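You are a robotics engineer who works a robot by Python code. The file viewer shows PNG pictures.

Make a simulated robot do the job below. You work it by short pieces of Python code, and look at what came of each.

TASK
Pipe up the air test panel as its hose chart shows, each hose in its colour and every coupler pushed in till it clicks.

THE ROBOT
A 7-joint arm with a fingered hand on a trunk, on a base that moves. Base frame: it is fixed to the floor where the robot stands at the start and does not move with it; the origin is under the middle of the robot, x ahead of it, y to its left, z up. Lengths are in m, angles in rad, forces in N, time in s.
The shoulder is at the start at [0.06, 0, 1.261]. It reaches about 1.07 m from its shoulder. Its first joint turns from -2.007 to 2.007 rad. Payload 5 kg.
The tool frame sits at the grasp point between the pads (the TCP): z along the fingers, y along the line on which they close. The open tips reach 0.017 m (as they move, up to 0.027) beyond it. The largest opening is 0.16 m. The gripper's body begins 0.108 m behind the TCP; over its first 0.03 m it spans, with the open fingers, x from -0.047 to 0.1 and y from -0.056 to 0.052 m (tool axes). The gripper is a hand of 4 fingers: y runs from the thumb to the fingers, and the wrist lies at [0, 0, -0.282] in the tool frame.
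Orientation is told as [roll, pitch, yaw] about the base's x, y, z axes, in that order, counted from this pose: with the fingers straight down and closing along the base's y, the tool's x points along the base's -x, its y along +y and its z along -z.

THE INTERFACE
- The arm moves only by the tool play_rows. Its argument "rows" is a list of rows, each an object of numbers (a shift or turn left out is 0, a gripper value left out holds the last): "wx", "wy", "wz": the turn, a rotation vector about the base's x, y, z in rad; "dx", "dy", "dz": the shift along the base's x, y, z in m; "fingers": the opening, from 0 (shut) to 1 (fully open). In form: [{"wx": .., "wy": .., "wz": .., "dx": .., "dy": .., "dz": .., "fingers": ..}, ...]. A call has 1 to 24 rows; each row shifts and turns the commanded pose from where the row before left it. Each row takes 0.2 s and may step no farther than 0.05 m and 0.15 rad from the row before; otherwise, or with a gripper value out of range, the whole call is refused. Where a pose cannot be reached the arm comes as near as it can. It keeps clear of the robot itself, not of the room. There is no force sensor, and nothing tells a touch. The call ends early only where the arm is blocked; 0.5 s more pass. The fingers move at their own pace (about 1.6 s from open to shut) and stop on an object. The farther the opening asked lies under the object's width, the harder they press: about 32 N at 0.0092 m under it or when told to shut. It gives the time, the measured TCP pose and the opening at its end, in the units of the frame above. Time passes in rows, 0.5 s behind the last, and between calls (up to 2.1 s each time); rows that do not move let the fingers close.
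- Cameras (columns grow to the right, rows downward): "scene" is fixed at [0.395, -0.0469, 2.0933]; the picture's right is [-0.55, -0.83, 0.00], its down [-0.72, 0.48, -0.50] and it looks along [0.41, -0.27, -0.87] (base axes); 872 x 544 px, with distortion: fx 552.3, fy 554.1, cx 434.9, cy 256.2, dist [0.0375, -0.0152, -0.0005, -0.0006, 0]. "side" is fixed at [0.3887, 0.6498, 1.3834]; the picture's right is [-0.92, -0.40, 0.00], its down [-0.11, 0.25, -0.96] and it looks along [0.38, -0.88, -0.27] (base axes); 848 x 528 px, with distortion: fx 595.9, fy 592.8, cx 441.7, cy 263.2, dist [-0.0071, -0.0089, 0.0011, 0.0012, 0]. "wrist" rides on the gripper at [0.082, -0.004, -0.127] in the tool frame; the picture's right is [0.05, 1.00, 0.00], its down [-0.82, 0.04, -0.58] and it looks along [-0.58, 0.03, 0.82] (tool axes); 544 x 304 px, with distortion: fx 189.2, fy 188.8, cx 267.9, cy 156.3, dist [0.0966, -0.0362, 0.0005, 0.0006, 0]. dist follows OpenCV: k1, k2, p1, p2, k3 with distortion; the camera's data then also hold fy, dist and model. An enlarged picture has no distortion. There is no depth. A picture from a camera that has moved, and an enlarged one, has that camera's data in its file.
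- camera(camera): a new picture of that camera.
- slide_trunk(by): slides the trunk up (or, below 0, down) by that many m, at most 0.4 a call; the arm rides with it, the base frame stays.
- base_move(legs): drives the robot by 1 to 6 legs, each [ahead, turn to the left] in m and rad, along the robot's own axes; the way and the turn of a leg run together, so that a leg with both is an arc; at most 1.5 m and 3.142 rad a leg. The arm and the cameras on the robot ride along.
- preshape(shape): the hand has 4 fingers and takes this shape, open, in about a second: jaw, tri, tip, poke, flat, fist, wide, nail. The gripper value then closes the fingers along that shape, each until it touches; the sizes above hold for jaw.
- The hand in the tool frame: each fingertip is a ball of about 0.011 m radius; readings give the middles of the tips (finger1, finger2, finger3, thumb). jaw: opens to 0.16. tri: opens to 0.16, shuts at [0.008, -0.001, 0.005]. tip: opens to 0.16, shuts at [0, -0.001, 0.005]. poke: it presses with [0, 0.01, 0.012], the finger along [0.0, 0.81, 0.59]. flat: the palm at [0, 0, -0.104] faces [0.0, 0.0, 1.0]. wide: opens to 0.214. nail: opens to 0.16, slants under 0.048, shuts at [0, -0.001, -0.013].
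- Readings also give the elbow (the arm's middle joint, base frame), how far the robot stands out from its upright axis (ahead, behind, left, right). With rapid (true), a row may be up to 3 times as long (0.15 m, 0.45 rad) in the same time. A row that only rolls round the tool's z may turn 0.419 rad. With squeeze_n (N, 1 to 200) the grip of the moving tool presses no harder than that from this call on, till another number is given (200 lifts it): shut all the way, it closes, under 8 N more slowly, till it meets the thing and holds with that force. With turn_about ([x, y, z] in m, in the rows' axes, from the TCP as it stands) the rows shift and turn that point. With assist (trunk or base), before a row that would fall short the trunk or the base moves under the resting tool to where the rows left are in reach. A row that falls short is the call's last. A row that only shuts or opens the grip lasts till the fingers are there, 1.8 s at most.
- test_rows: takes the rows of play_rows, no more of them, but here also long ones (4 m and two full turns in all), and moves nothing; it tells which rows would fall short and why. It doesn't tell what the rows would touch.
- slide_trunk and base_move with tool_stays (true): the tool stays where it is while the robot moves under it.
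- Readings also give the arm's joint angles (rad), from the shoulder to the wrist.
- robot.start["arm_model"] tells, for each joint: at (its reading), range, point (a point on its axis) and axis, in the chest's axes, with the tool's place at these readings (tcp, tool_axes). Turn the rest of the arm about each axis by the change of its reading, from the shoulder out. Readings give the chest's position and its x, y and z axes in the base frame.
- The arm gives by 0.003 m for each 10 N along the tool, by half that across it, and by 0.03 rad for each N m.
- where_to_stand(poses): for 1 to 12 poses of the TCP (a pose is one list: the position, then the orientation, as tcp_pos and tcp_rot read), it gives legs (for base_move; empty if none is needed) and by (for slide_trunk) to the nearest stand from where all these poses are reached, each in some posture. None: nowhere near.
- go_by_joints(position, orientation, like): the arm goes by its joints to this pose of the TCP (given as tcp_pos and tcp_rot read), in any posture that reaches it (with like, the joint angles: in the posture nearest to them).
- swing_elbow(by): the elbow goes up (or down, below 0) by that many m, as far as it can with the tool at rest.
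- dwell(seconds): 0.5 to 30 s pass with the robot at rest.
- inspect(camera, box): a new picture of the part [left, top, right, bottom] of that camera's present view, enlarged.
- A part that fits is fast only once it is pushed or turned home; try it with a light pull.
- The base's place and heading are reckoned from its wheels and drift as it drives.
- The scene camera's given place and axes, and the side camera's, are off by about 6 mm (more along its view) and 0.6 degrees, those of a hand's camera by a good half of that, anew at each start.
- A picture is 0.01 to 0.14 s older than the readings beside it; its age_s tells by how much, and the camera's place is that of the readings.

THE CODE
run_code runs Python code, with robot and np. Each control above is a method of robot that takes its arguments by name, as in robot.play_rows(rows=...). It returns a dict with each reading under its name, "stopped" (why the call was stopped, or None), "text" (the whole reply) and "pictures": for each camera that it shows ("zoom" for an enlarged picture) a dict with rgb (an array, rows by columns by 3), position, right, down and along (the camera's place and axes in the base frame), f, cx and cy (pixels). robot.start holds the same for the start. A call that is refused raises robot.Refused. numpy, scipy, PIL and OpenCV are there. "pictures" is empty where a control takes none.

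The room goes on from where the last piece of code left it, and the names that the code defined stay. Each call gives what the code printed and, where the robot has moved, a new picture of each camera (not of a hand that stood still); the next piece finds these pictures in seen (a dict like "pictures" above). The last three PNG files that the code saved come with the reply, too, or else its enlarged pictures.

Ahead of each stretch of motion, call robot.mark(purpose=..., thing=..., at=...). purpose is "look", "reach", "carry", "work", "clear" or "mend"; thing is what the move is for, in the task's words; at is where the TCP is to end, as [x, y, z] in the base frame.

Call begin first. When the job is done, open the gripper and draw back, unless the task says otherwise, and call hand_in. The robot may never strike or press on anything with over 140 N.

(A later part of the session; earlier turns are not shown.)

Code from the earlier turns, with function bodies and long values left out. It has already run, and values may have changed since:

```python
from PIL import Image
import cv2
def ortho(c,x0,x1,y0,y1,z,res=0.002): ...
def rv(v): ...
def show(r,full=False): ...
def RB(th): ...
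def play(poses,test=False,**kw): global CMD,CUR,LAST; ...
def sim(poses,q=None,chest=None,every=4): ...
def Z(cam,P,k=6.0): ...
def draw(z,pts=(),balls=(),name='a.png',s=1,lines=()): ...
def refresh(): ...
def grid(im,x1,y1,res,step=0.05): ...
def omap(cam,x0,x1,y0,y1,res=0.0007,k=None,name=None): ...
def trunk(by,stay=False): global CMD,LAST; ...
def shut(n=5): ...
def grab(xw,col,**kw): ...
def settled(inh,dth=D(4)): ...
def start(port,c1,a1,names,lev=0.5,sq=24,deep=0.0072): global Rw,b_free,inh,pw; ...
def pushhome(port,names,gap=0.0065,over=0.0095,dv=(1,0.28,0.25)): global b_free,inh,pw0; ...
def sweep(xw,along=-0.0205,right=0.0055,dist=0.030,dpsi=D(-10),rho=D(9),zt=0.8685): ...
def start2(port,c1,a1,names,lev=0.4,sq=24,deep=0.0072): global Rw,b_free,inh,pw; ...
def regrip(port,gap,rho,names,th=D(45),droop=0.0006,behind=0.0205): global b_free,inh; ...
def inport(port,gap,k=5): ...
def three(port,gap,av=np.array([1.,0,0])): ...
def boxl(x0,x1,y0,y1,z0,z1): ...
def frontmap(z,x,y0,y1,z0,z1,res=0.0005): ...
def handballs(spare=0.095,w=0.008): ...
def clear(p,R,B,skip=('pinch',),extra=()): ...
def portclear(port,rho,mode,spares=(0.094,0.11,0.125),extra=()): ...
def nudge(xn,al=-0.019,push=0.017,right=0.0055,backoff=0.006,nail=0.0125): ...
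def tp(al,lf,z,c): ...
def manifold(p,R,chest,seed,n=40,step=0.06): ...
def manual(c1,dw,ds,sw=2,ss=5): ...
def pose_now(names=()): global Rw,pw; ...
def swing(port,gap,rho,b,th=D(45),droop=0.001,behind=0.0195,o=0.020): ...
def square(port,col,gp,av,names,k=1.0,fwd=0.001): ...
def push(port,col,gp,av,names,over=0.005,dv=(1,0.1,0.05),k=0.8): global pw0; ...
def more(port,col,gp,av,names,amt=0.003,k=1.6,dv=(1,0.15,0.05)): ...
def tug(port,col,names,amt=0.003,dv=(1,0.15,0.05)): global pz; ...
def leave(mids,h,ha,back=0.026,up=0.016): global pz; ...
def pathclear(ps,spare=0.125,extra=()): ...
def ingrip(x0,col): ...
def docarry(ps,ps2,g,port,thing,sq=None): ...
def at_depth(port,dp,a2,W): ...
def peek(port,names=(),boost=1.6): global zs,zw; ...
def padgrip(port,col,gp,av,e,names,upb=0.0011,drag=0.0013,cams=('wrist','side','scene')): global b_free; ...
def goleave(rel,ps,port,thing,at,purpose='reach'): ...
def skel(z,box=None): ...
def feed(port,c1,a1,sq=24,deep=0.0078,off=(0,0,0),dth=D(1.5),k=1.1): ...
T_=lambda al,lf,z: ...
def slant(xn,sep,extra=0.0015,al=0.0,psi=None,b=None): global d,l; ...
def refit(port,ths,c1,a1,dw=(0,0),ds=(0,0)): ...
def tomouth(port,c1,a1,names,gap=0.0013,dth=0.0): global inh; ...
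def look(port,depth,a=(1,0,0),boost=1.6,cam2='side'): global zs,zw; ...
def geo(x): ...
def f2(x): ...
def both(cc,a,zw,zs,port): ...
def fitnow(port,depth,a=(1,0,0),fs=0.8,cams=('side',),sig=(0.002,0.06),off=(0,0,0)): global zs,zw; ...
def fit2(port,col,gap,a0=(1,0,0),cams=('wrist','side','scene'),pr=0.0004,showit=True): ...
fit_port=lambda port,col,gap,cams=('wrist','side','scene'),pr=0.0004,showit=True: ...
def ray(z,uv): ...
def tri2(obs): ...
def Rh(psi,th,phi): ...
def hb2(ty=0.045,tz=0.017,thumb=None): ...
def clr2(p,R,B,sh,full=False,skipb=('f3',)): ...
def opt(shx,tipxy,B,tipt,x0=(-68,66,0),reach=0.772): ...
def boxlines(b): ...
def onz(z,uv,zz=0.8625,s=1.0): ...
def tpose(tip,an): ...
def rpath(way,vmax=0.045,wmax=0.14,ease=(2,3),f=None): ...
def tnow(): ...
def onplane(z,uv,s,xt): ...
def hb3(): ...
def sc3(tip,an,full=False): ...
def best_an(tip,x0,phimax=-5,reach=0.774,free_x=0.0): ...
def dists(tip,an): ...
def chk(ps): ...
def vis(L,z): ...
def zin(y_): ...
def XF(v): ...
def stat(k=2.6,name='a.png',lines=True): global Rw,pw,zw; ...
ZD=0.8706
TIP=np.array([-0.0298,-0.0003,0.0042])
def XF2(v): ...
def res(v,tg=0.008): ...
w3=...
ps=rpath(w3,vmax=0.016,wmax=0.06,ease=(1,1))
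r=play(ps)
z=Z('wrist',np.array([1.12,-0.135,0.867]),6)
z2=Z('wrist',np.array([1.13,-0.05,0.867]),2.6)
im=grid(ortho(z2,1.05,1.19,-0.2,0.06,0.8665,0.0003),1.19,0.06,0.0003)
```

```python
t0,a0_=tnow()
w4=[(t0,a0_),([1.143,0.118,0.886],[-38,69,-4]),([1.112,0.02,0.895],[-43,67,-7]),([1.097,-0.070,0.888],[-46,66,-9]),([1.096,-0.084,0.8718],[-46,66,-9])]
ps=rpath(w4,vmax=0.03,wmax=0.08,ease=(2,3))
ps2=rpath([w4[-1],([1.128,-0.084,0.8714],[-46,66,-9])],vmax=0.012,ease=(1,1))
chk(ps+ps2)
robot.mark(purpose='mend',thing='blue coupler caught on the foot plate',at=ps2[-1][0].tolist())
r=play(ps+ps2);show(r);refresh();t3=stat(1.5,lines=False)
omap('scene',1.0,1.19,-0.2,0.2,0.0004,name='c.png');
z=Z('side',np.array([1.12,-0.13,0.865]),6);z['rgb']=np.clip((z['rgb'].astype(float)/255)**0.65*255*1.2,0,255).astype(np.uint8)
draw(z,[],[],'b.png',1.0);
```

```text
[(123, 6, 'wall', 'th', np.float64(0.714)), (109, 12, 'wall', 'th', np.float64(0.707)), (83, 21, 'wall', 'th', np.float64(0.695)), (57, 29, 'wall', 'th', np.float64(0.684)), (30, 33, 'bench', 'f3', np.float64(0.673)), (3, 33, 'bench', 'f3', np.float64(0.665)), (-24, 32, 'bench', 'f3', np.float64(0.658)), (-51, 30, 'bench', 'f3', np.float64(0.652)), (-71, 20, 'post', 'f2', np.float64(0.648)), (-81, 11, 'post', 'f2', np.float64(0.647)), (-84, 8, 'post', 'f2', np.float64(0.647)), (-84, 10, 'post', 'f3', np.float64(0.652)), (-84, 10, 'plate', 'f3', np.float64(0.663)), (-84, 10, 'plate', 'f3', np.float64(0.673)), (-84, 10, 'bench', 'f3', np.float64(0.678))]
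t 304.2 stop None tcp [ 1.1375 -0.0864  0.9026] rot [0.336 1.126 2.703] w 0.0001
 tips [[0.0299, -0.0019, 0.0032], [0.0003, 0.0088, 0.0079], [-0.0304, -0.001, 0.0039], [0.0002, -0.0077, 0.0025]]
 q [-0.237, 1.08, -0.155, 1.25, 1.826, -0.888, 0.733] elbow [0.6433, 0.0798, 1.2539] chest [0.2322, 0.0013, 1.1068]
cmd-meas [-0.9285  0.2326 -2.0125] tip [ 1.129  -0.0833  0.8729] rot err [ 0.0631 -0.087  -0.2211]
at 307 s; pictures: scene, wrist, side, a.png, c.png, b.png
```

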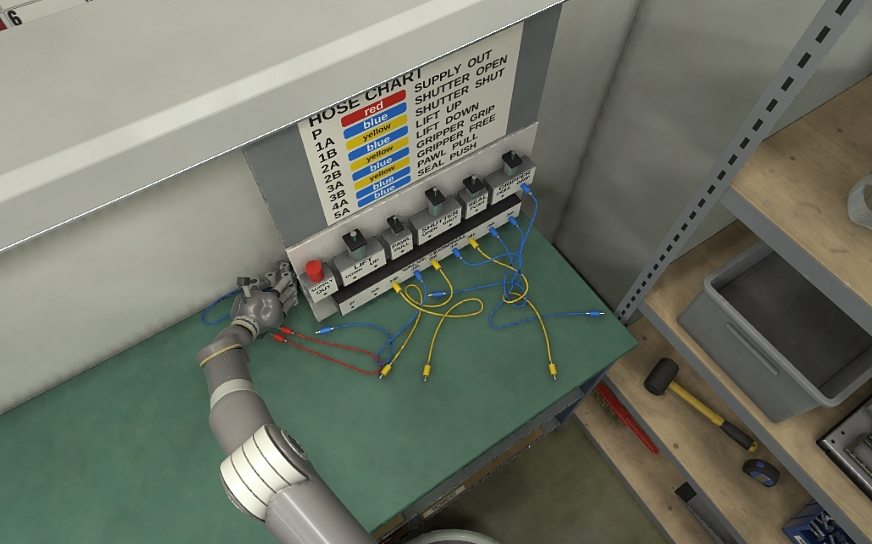

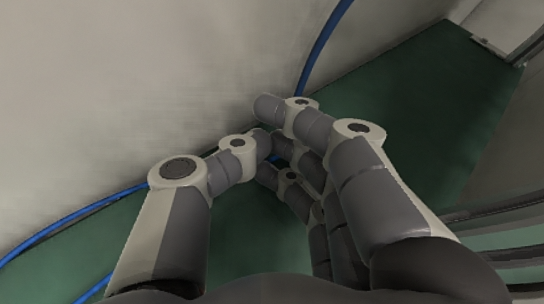

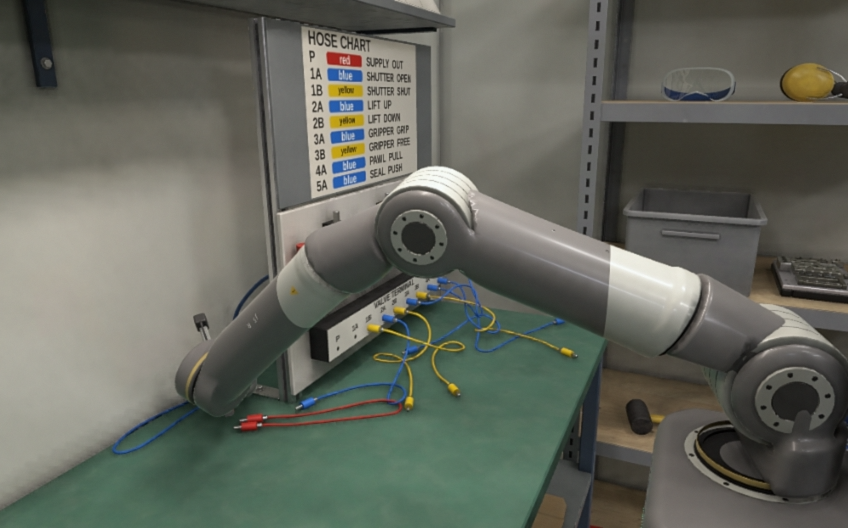

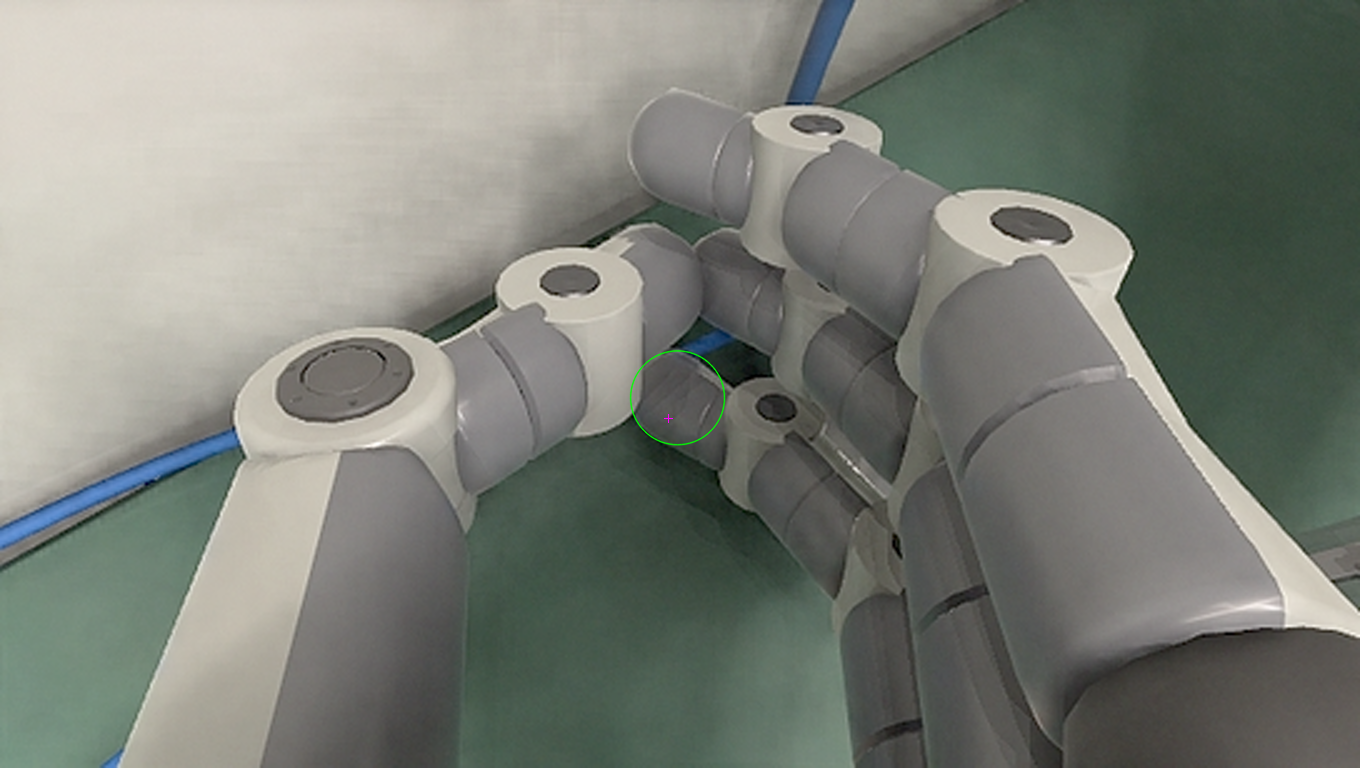

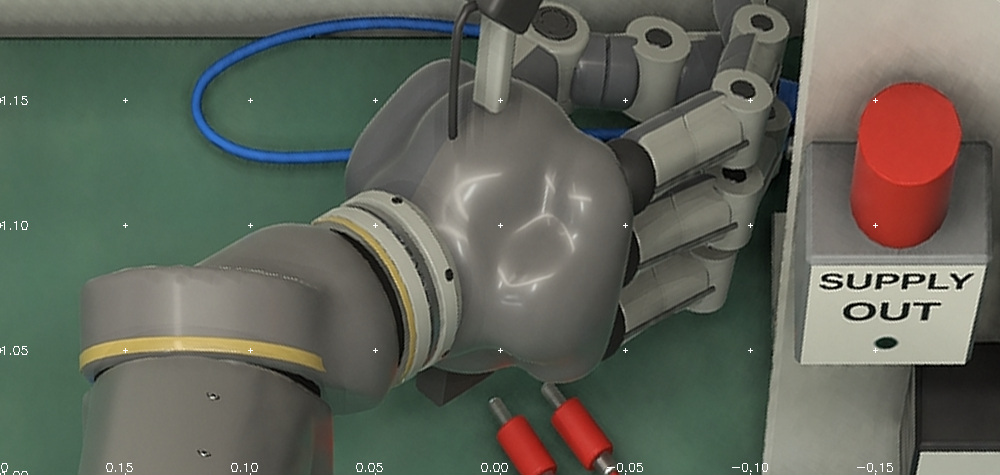

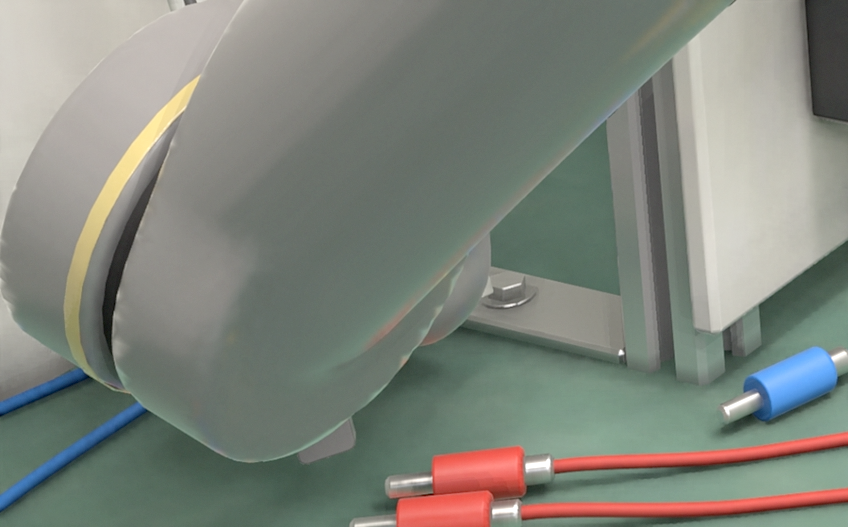

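```python
w5=[([1.142,0.100,ZD],[-42,68,-3]),([1.141,0.15,ZD],[-42,68,-3]),([1.128,0.21,ZD],[-40,67,-3]),([1.085,0.275,ZD],[-22,65,-2]),([1.0,0.305,ZD],[10,63,-1]),([0.87,0.285,ZD],[32,62,0]),([0.74,0.225,ZD],[42,62,0])]
psD=rpath(w5,vmax=0.026,wmax=0.09,ease=(2,2));print(len(psD))
A=np.array([1.128,-0.14]);tp_=[(P+Q@TIP)[:2] for P,Q,f in psD];L=np.linalg.norm(tp_[0]-A)
for i,t in enumerate(tp_):
    d_=t-A
    if np.linalg.norm(d_)>L: A=t-d_/np.linalg.norm(d_)*L
    if i%3==0 or i==len(tp_)-1: print(t.round(3),A.round(3),round(np.degrees(np.arctan2(-d_[1],-d_[0]))))
t0,a0_=tnow()
psA=rpath([(t0,a0_),([1.122,-0.078,0.886],[-46,66,-8]),([1.135,0.03,0.893],[-43,67,-5]),([1.141,0.090,0.885],[-42,68,-3]),w5[0]],vmax=0.03,wmax=0.08,ease=(2,2))
chk(psA);chk(psD);sim(psA+psD);
```

```text
27
[1.142 0.109] [ 1.128 -0.14 ] -93
[1.137 0.178] [ 1.131 -0.071] -92
[1.109 0.248] [ 1.128 -0.   ] -86
[1.073 0.282] [1.122 0.038] -79
[1.036 0.3  ] [1.115 0.064] -72
[0.983 0.304] [1.104 0.087] -61
[0.906 0.293] [1.081 0.115] -46
[0.831 0.273] [1.043 0.142] -32
[0.762 0.239] [0.999 0.161] -18
[0.74  0.225] [0.982 0.165] -14
[(-82, 17, 'plate', 'f3', np.float64(0.674)), (-66, 26, 'wall', 'th', np.float64(0.673)), (-37, 23, 'wall', 'th', np.float64(0.678)), (-8, 19, 'wall', 'th', np.float64(0.684)), (21, 16, 'wall', 'th', np.float64(0.691)), (50, 13, 'wall', 'th', np.float64(0.7)), (79, 11, 'wall', 'th', np.float64(0.71)), (96, 10, 'wall', 'th', np.float64(0.718)), (100, 8, 'bench', 'f3', np.float64(0.721))]
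[(109, 8, 'bench', 'f3', np.float64(0.725)), (126, 8, 'bench', 'f3', np.float64(0.731)), (152, 8, 'bench', 'f3', np.float64(0.741)), (178, 8, 'bench', 'f3', np.float64(0.748)), (203, 8, 'bench', 'f3', np.float64(0.75)), (227, 8, 'bench', 'f3', np.float64(0.743)), (248, 8, 'bench', 'f3', np.float64(0.724)), (263, 8, 'bench', 'f3', np.float64(0.703)), (274, 8, 'bench', 'f3', np.float64(0.68)), (282, 8, 'bench', 'f3', np.float64(0.657)), (289, 8, 'bench', 'f3', np.float64(0.634)), (295, 8, 'bench', 'f3', np.float64(0.613)), (300, 8, 'bench', 'f3', np.float64(0.592)), (303, 8, 'bench', 'f3', np.float64(0.571)), (305, 8, 'bench', 'f3', np.float64(0.549)), (304, 8, 'bench', 'f3', np.float64(0.524)), (301, 8, 'bench', 'f3', np.float64(0.497)), (297, 8, 'bench', 'f3', np.float64(0.471)), (293, 8, 'bench', 'f3', np.float64(0.447)), (287, 8, 'bench', 'f3', np.float64(0.424)), (281, 8, 'bench', 'f3', np.float64(0.4)), (273, 8, 'bench', 'f3', np.float64(0.377)), (263, 8, 'bench', 'f3', np.float64(0.355)), (251, 8, 'bench', 'f3', np.float64(0.332)), (239, 8, 'bench', 'f3', np.float64(0.31)), (230, 8, 'bench', 'f3', np.float64(0.295)), (225, 8, 'bench', 'f3', np.float64(0.288))]
0 [-0.24  1.06 -0.16  1.27  1.82 -0.89  0.74] 0.0001 elbow [0.64 0.08 1.26] wrist [0.95 0.1  1.02]
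4 [-0.35  1.09 -0.11  1.18  1.93 -1.01  0.75] 0.0 elbow [0.63 0.12 1.25] wrist [0.95 0.19 1.03]
8 [-0.42  1.21 -0.08  1.    2.01 -1.12  0.78] 0.0 elbow [0.64 0.15 1.21] wrist [0.95 0.27 1.01]
12 [-0.49  1.3  -0.02  0.81  2.12 -1.26  0.71] 0.0 elbow [0.63 0.18 1.17] wrist [0.95 0.35 1.01]
16 [-0.59  1.14 -0.04  1.12  1.93 -1.05  0.79] 0.0 elbow [0.6  0.21 1.23] wrist [0.88 0.38 1.02]
20 [-0.63  0.93 -0.11  1.55  1.33 -0.73  1.11] 0.0 elbow [0.56 0.2  1.31] wrist [0.81 0.32 1.02]
24 [-0.45  0.77  0.04  1.88  0.58 -0.74  1.51] 0.0 elbow [0.56 0.13 1.36] wrist [0.75 0.25 1.03]
28 [-0.24  0.65  0.18  2.2   0.11 -0.89  1.72] 0.0 elbow [0.55 0.07 1.39] wrist [0.68 0.17 1.03]
32 [-0.11  0.56  0.2   2.47 -0.1  -1.08  1.81] 0.0 elbow [0.53 0.03 1.41] wrist [0.6  0.1  1.03]
34 [-0.06  0.53  0.19  2.57 -0.16 -1.17  1.82] 0.0026 elbow [0.52 0.02 1.42] wrist [0.57 0.07 1.03]
35 [-0.05  0.53  0.19  2.57 -0.17 -1.19  1.82] 0.0166 elbow [0.52 0.02 1.42] wrist [0.56 0.07 1.03]
at 307 s; pictures: none, as the robot has not moved
```

```python
w5=[([1.142,0.100,ZD],[-42,68,-3]),([1.141,0.15,ZD],[-42,68,-3]),([1.130,0.215,ZD],[-39,67,-3]),([1.09,0.28,ZD],[-25,65,-2]),([1.01,0.317,ZD],[-3,63,-1]),([0.89,0.322,ZD],[10,61,0]),([0.775,0.30,ZD],[17,60,1])]
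psD=rpath(w5,vmax=0.028,wmax=0.09,ease=(2,2));print(len(psD))
A=np.array([1.128,-0.14]);tp_=[(P+Q@TIP)[:2] for P,Q,f in psD];L=np.linalg.norm(tp_[0]-A)
for i,t in enumerate(tp_):
    d_=t-A
    if np.linalg.norm(d_)>L: A=t-d_/np.linalg.norm(d_)*L
print(A.round(3),round(np.degrees(np.arctan2(-d_[1],-d_[0]))))
q=sim(psA+psD,every=8);assert q[3]<2.5
robot.mark(purpose='reach',thing='loop of the blue hose',at=psA[-1][0].tolist())
r=play(psA);show(r);refresh();t3=stat(1.5,lines=False)
```

```text
22
[0.999 0.189] -26
0 [-0.24  1.06 -0.16  1.27  1.82 -0.89  0.74] 0.0001 elbow [0.64 0.08 1.26] wrist [0.95 0.1  1.02]
8 [-0.42  1.21 -0.08  1.    2.01 -1.12  0.78] 0.0 elbow [0.64 0.15 1.21] wrist [0.95 0.27 1.01]
16 [-0.6   1.13 -0.03  1.13  1.92 -1.03  0.79] 0.0 elbow [0.59 0.21 1.24] wrist [0.87 0.39 1.02]
24 [-0.65  0.71 -0.01  2.01  0.9  -0.82  1.48] 0.0 elbow [0.52 0.17 1.38] wrist [0.68 0.29 1.03]
30 [-0.65  0.54  0.08  2.41  0.78 -1.04  1.72] 0.0001 elbow [0.48 0.15 1.42] wrist [0.55 0.23 1.04]
t 309.8 stop None tcp [1.1494 0.0976 0.9022] rot [0.135 1.182 2.547] w 0.0001
 tips [[0.0299, -0.0005, 0.0042], [0.0, 0.0096, 0.0073], [-0.0295, 0.0, 0.004], [0.0002, -0.0077, 0.0025]]
 q [-0.421, 1.21, -0.07, 0.99, 2.028, -1.134, 0.763] elbow [0.6388, 0.1524, 1.2058] chest [0.2318, 0.0013, 1.1068]
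cmd-meas [-0.8233 -0.5006 -2.0499] tip [1.1425 0.1004 0.873 ] rot err [-0.0103  0.2188 -0.3627]
at 311 s; pictures: scene, wrist, side, a.png
```

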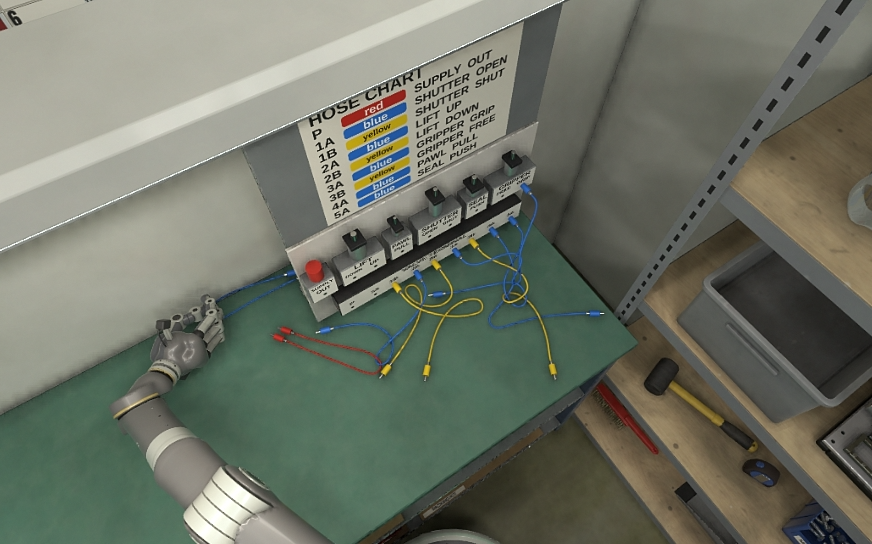

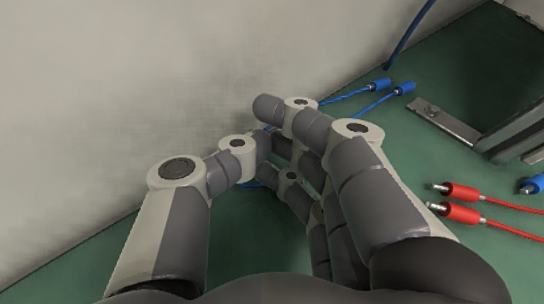

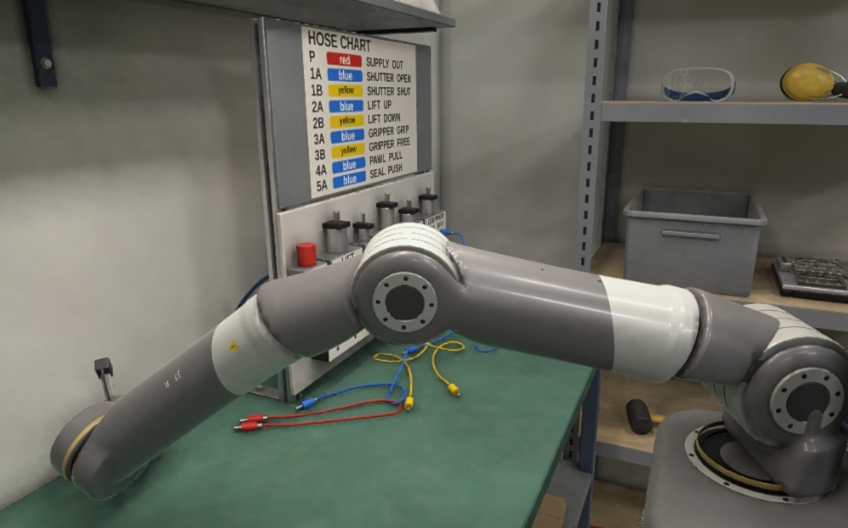

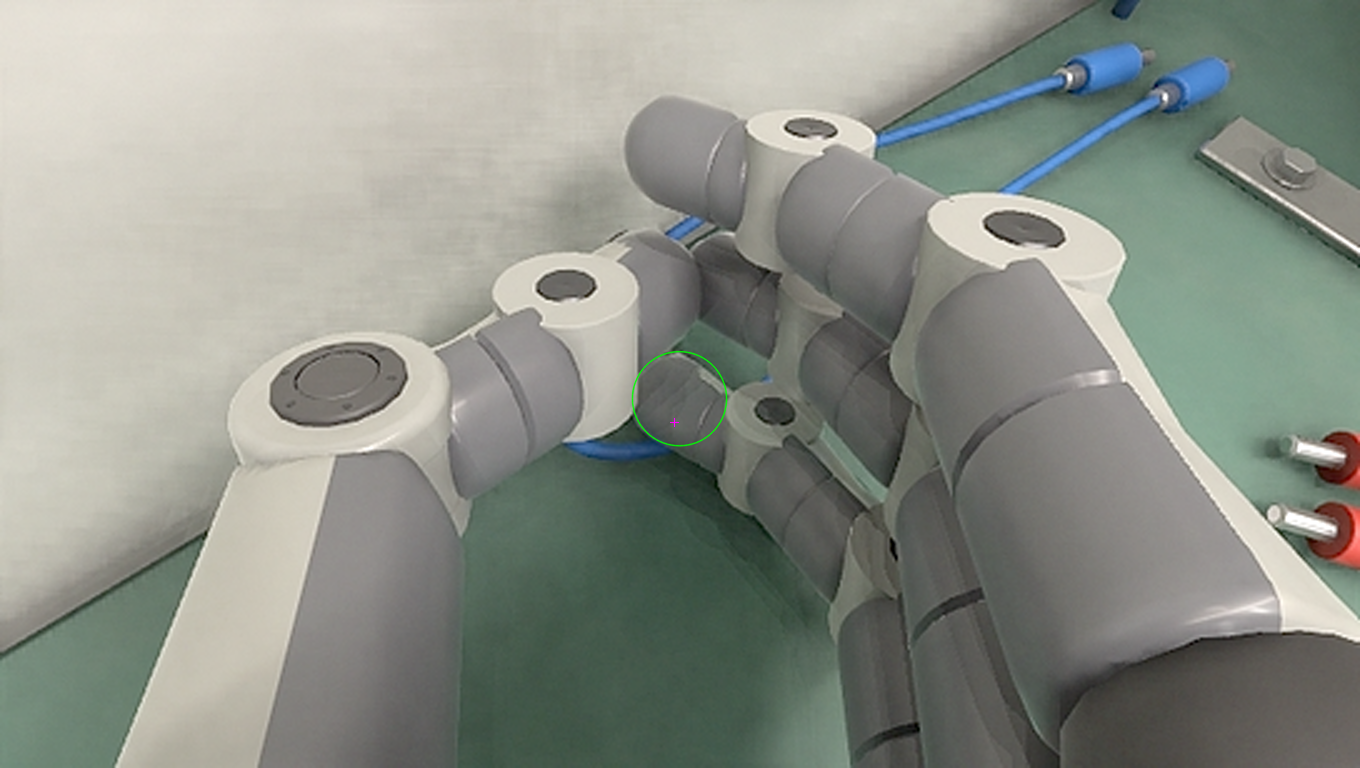

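```python
psD=[(P-[0,0,0.0004],Q,f) for P,Q,f in psD]
robot.mark(purpose='work',thing='draw the blue hose onto the open bench',at=psD[-1][0].tolist())
r=play(psD);show(r);refresh();t3=stat(1.3,lines=False)
omap('scene',0.7,1.19,-0.15,0.45,0.0007,name='c.png');
```

```text
t 316.1 stop None tcp [0.7861 0.3023 0.899 ] rot [-0.038  1.051 -2.889] w 0.0001
 tips [[0.0296, -0.0016, 0.0031], [-0.0006, 0.0096, 0.0084], [-0.0296, -0.002, 0.0044], [0.0002, -0.0077, 0.0025]]
 q [-0.628, 0.543, 0.103, 2.409, 0.789, -1.054, 1.716] elbow [0.4805, 0.1401, 1.4181] chest [0.2319, 0.0012, 1.1068]
cmd-meas [-0.0085 -0.0052 -0.5342] tip [0.7748 0.3019 0.8708] rot err [ 0.2876 -0.0578 -0.1208]
at 318 s; pictures: scene, wrist, side, a.png, c.png
```

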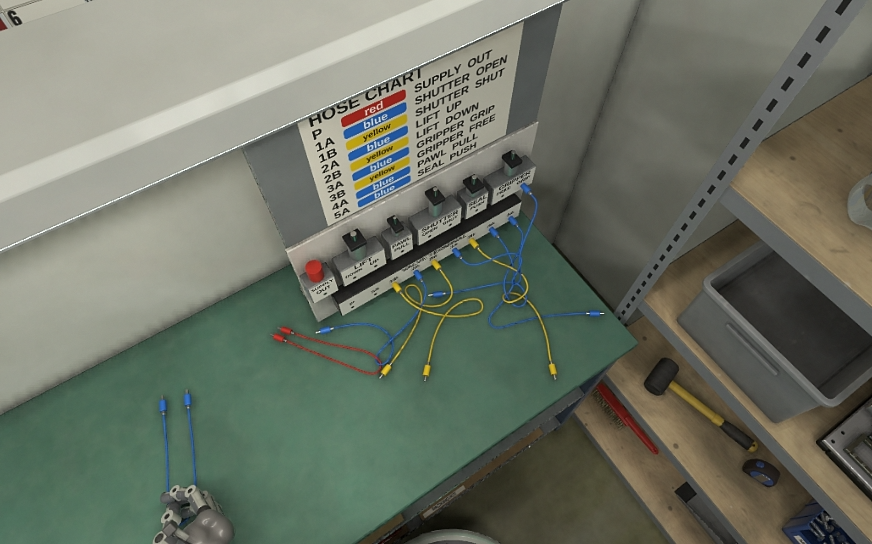

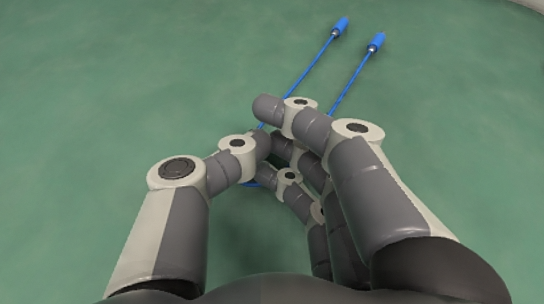

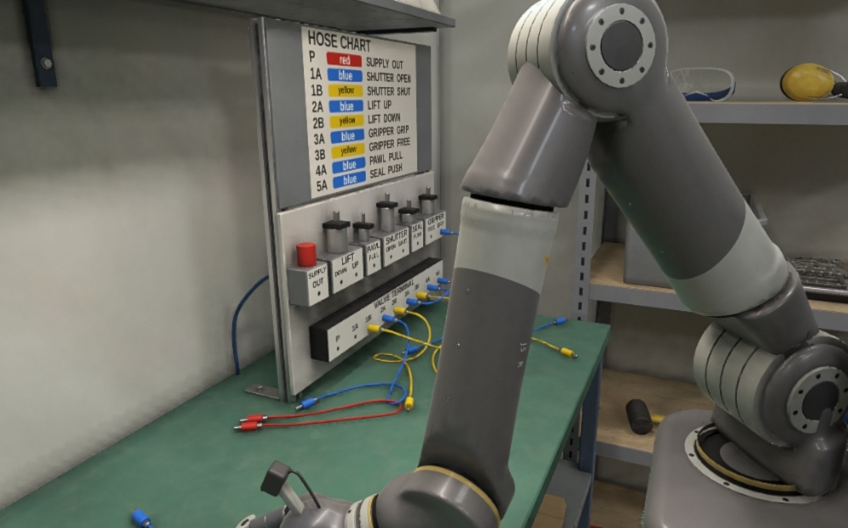

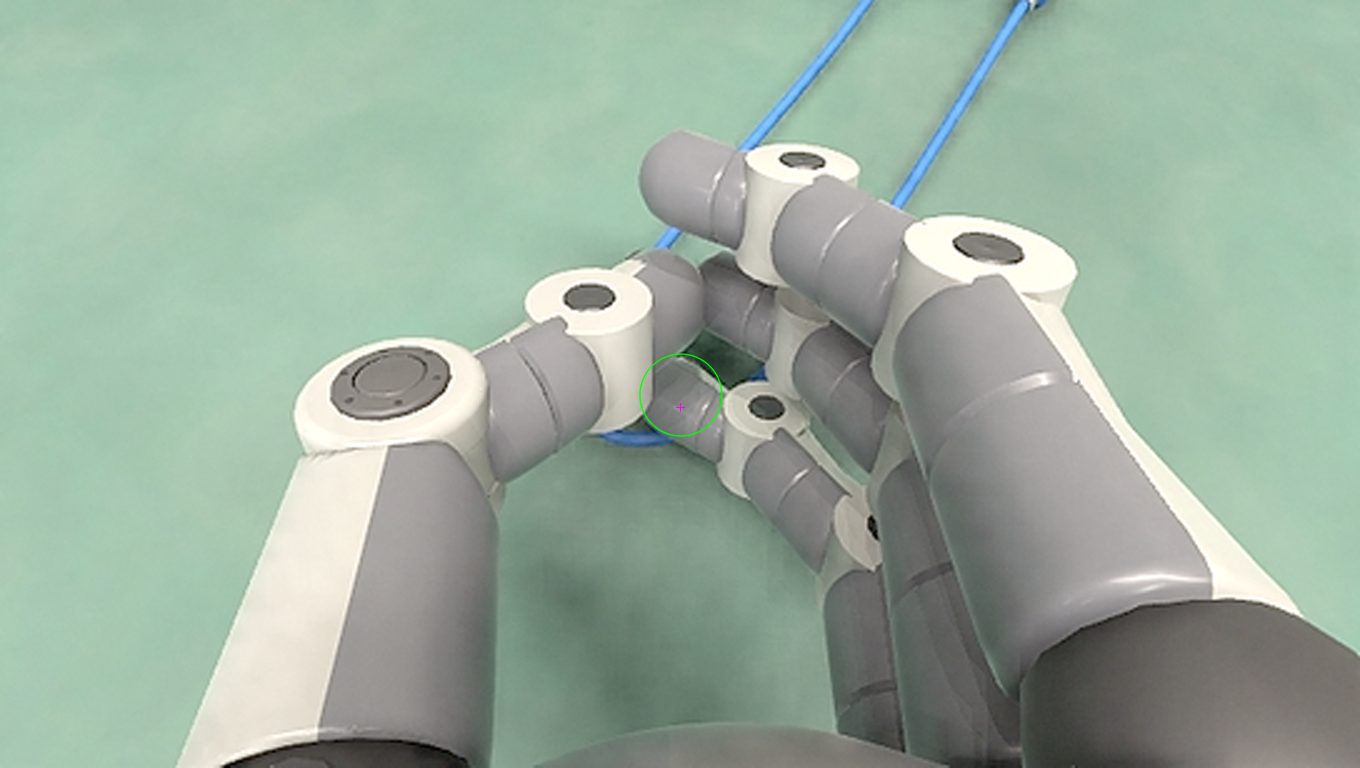

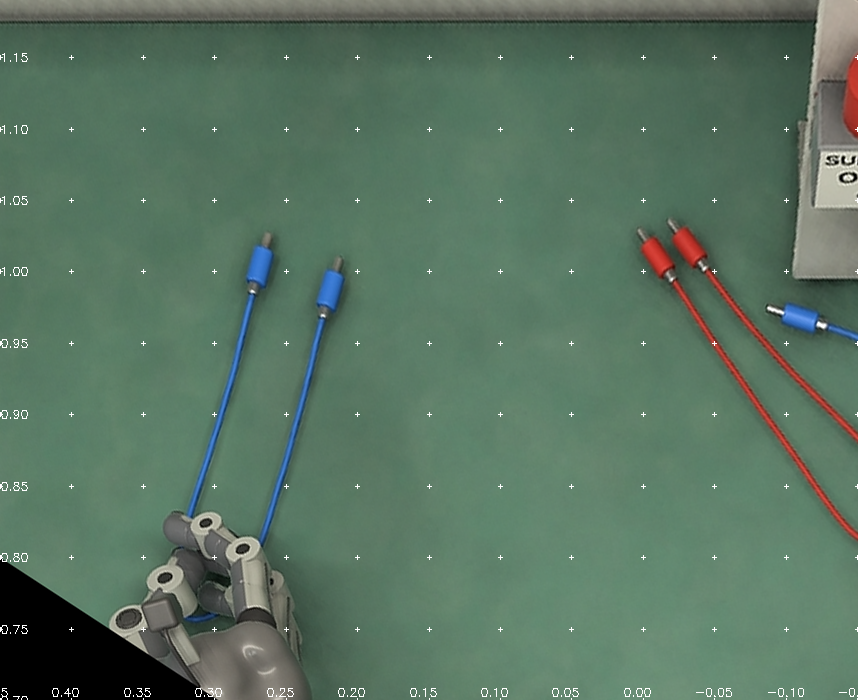

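```python
omap('scene',0.55,1.06,-0.45,0.08,0.0005,name='a.png');omap('scene',0.53,1.0,-0.75,-0.25,0.0005,name='b.png');
```

```text
at 322 s; pictures: a.png, b.png
```

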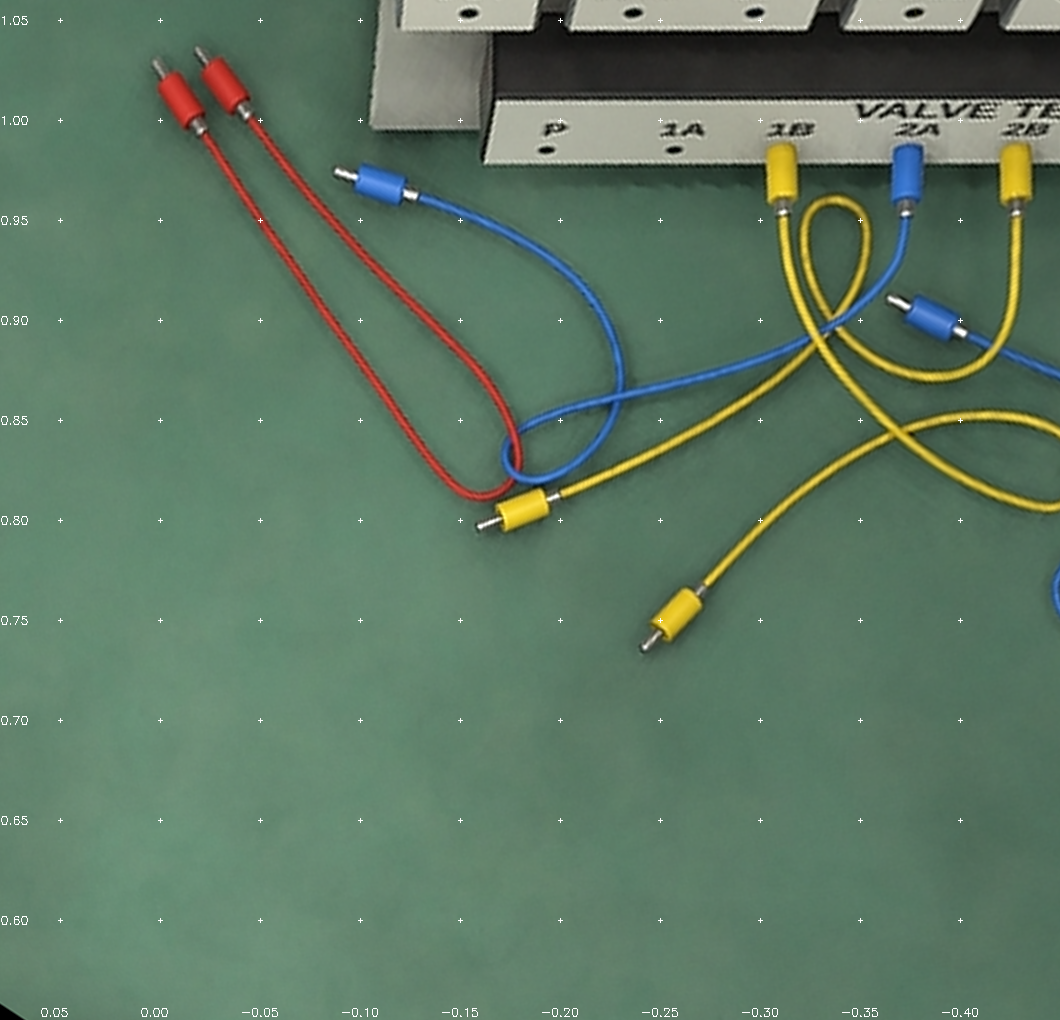

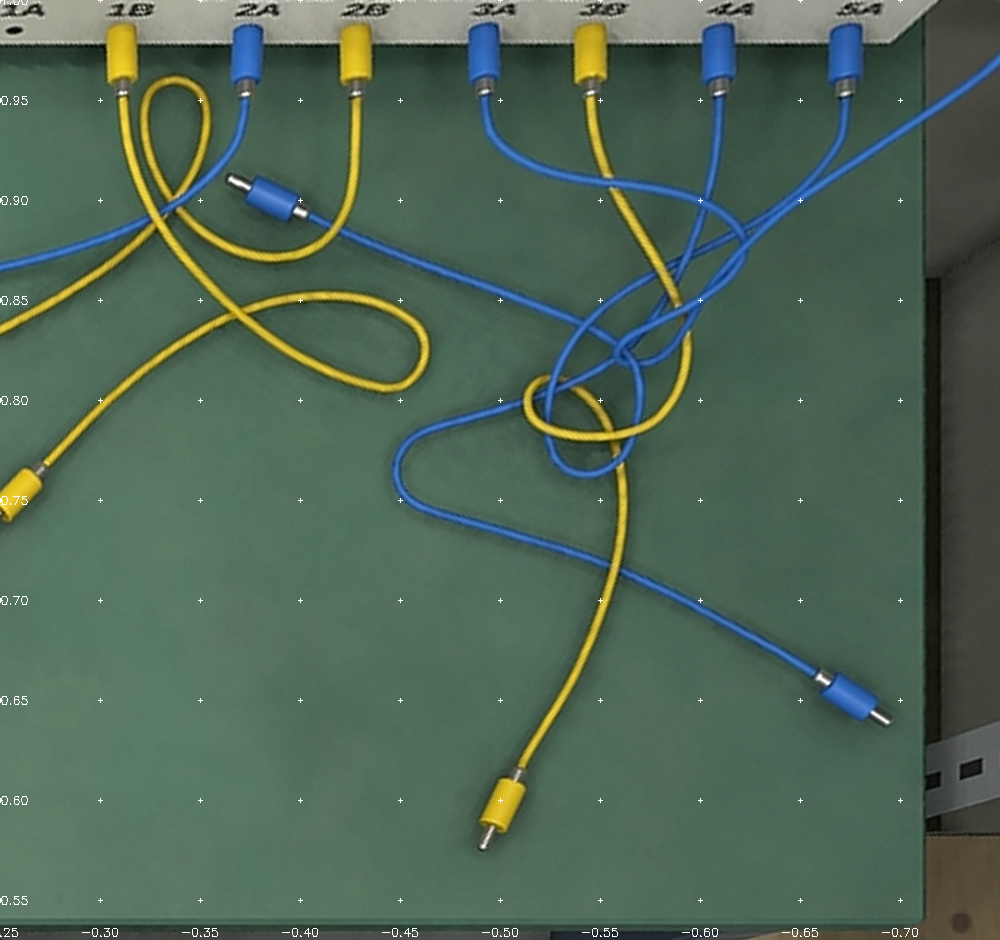

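```python
def zz(cam,P,k=6,s=1.4,g=0.8):
    z=Z(cam,np.array(P,float),k);im=np.clip((z['rgb'].astype(float)/255)**g*255*1.15,0,255).astype(np.uint8);return cv2.resize(im,None,fx=s,fy=s,interpolation=cv2.INTER_CUBIC)
Image.fromarray(zz('scene',(0.85,-0.2,0.865),6,1.8)).save('a.png')
Image.fromarray(zz('scene',(0.85,-0.45,0.88),4.5,1.8)).save('b.png')
Image.fromarray(zz('side',(0.88,-0.22,0.87),6,1.6)).save('c.png')
```

```text
at 327 s; pictures: a.png, b.png, c.png
```

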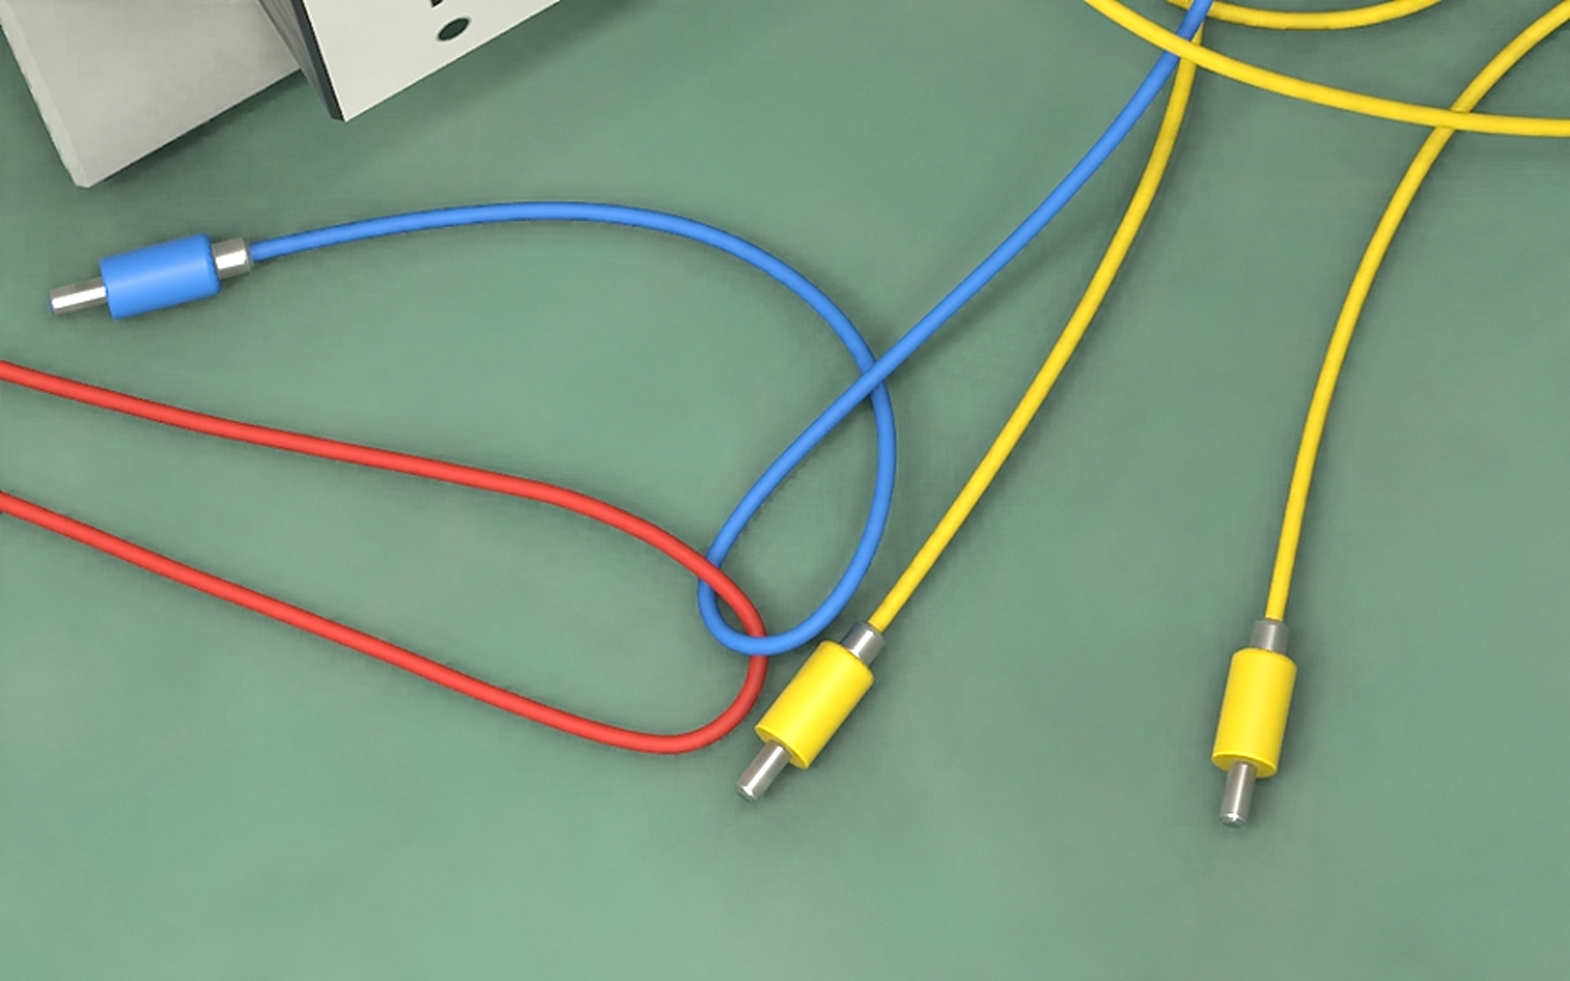

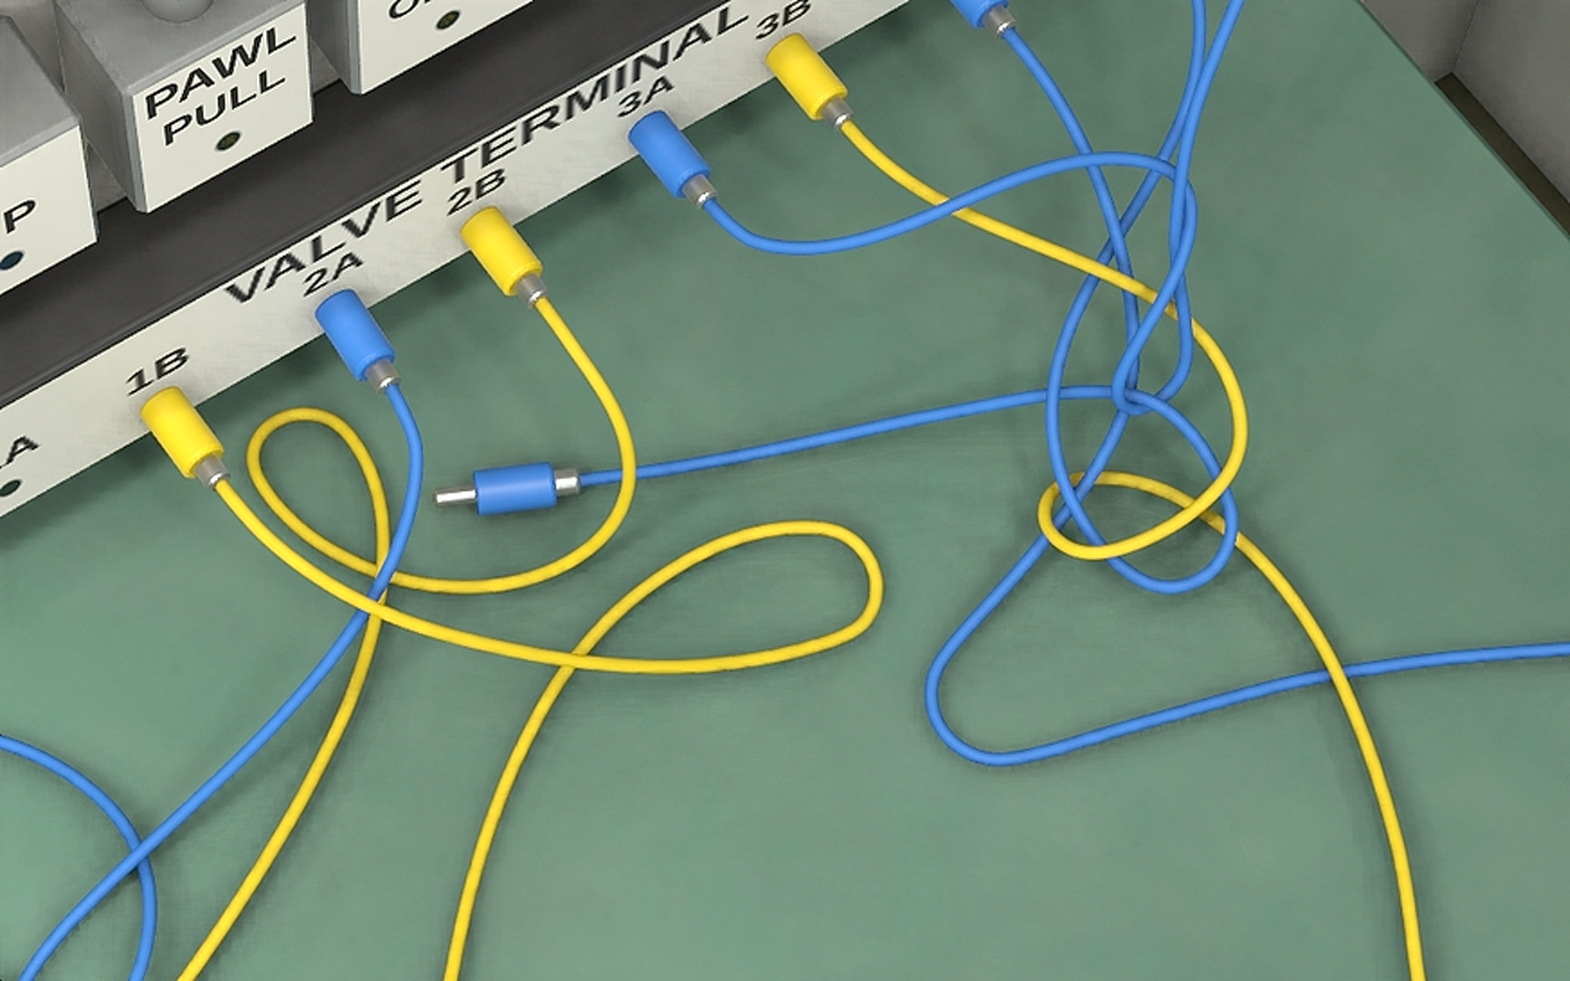

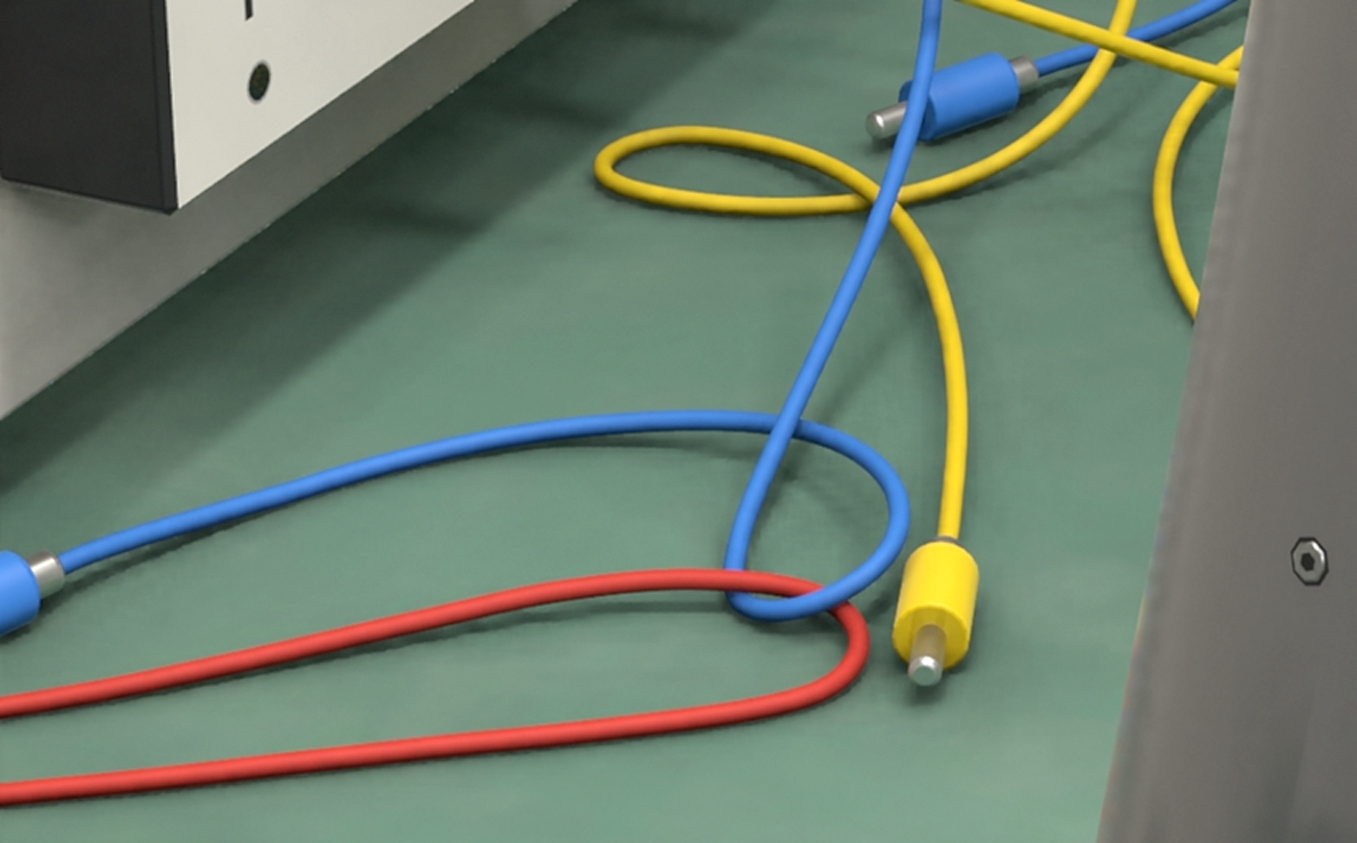

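```python
t0,a0_=tnow()
wA=[(t0,a0_),([0.785,0.298,0.887],[14,61,0]),([0.90,0.272,0.892],[-8,64,-3]),([0.938,0.256,0.882],[-15,65,-4]),([0.940,0.254,0.8708],[-15,65,-4])]
ps=rpath(wA,vmax=0.03,wmax=0.09,ease=(2,2))+rpath([wA[-1],([0.937,0.22,0.8706],[-17,65,-4]),([0.925,0.185,0.8706],[-20,65,-4])],vmax=0.018,ease=(1,1))
ps+=rpath([([0.925,0.185,0.8706],[-20,65,-4]),([0.925,0.189,0.885],[-20,65,-4])],vmax=0.012,ease=(0,0))
sim(ps,every=8)
robot.mark(purpose='work',thing='part the two couplers of the blue hose',at=ps[-1][0].tolist())
r=play(ps);show(r)
robot.mark(purpose='reach',thing='blue hose from 2A, whose free end lies against the panel',at=[0.915,-0.208,0.90])
trunk(0.14);refresh()
omap('scene',0.7,1.1,-0.3,0.4,0.0006,name='a.png');
```

```text
0 [-0.64  0.53  0.1   2.4   0.81 -1.04  1.69] 0.0 elbow [0.47 0.14 1.42] wrist [0.55 0.23 1.05]
8 [-0.7   0.8  -0.05  1.87  1.47 -1.01  1.3 ] 0.0001 elbow [0.53 0.2  1.35] wrist [0.7  0.32 1.02]
16 [-0.67  0.72 -0.09  1.99  1.47 -1.02  1.35] 0.0001 elbow [0.52 0.18 1.37] wrist [0.69 0.28 1.03]
t 330.8 stop None tcp [0.9352 0.1869 0.9128] rot [0.143 1.13  2.948] w 0.0001
 tips [[0.0296, -0.0016, 0.0031], [-0.0006, 0.0096, 0.0084], [-0.0301, -0.0022, 0.0025], [0.0002, -0.0077, 0.0025]]
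 q [-0.674, 0.721, -0.087, 1.986, 1.478, -1.025, 1.356] elbow [0.5203, 0.1763, 1.3716] chest [0.2322, 0.0013, 1.1067]
t 333.2 stop None tcp [0.9358 0.1873 1.0521] rot [0.144 1.134 2.949] w 0.0001
 tips [[0.0296, 0.0014, 0.0038], [-0.0002, 0.0114, 0.0082], [-0.0302, 0.0016, 0.004], [-0.0001, -0.0062, 0.0025]]
 q [-0.668, 0.723, -0.084, 1.986, 1.477, -1.03, 1.358] elbow [0.5201, 0.1783, 1.5113] chest [0.2335, 0.0003, 1.2465]
at 334 s; pictures: scene, wrist, side, a.png
```

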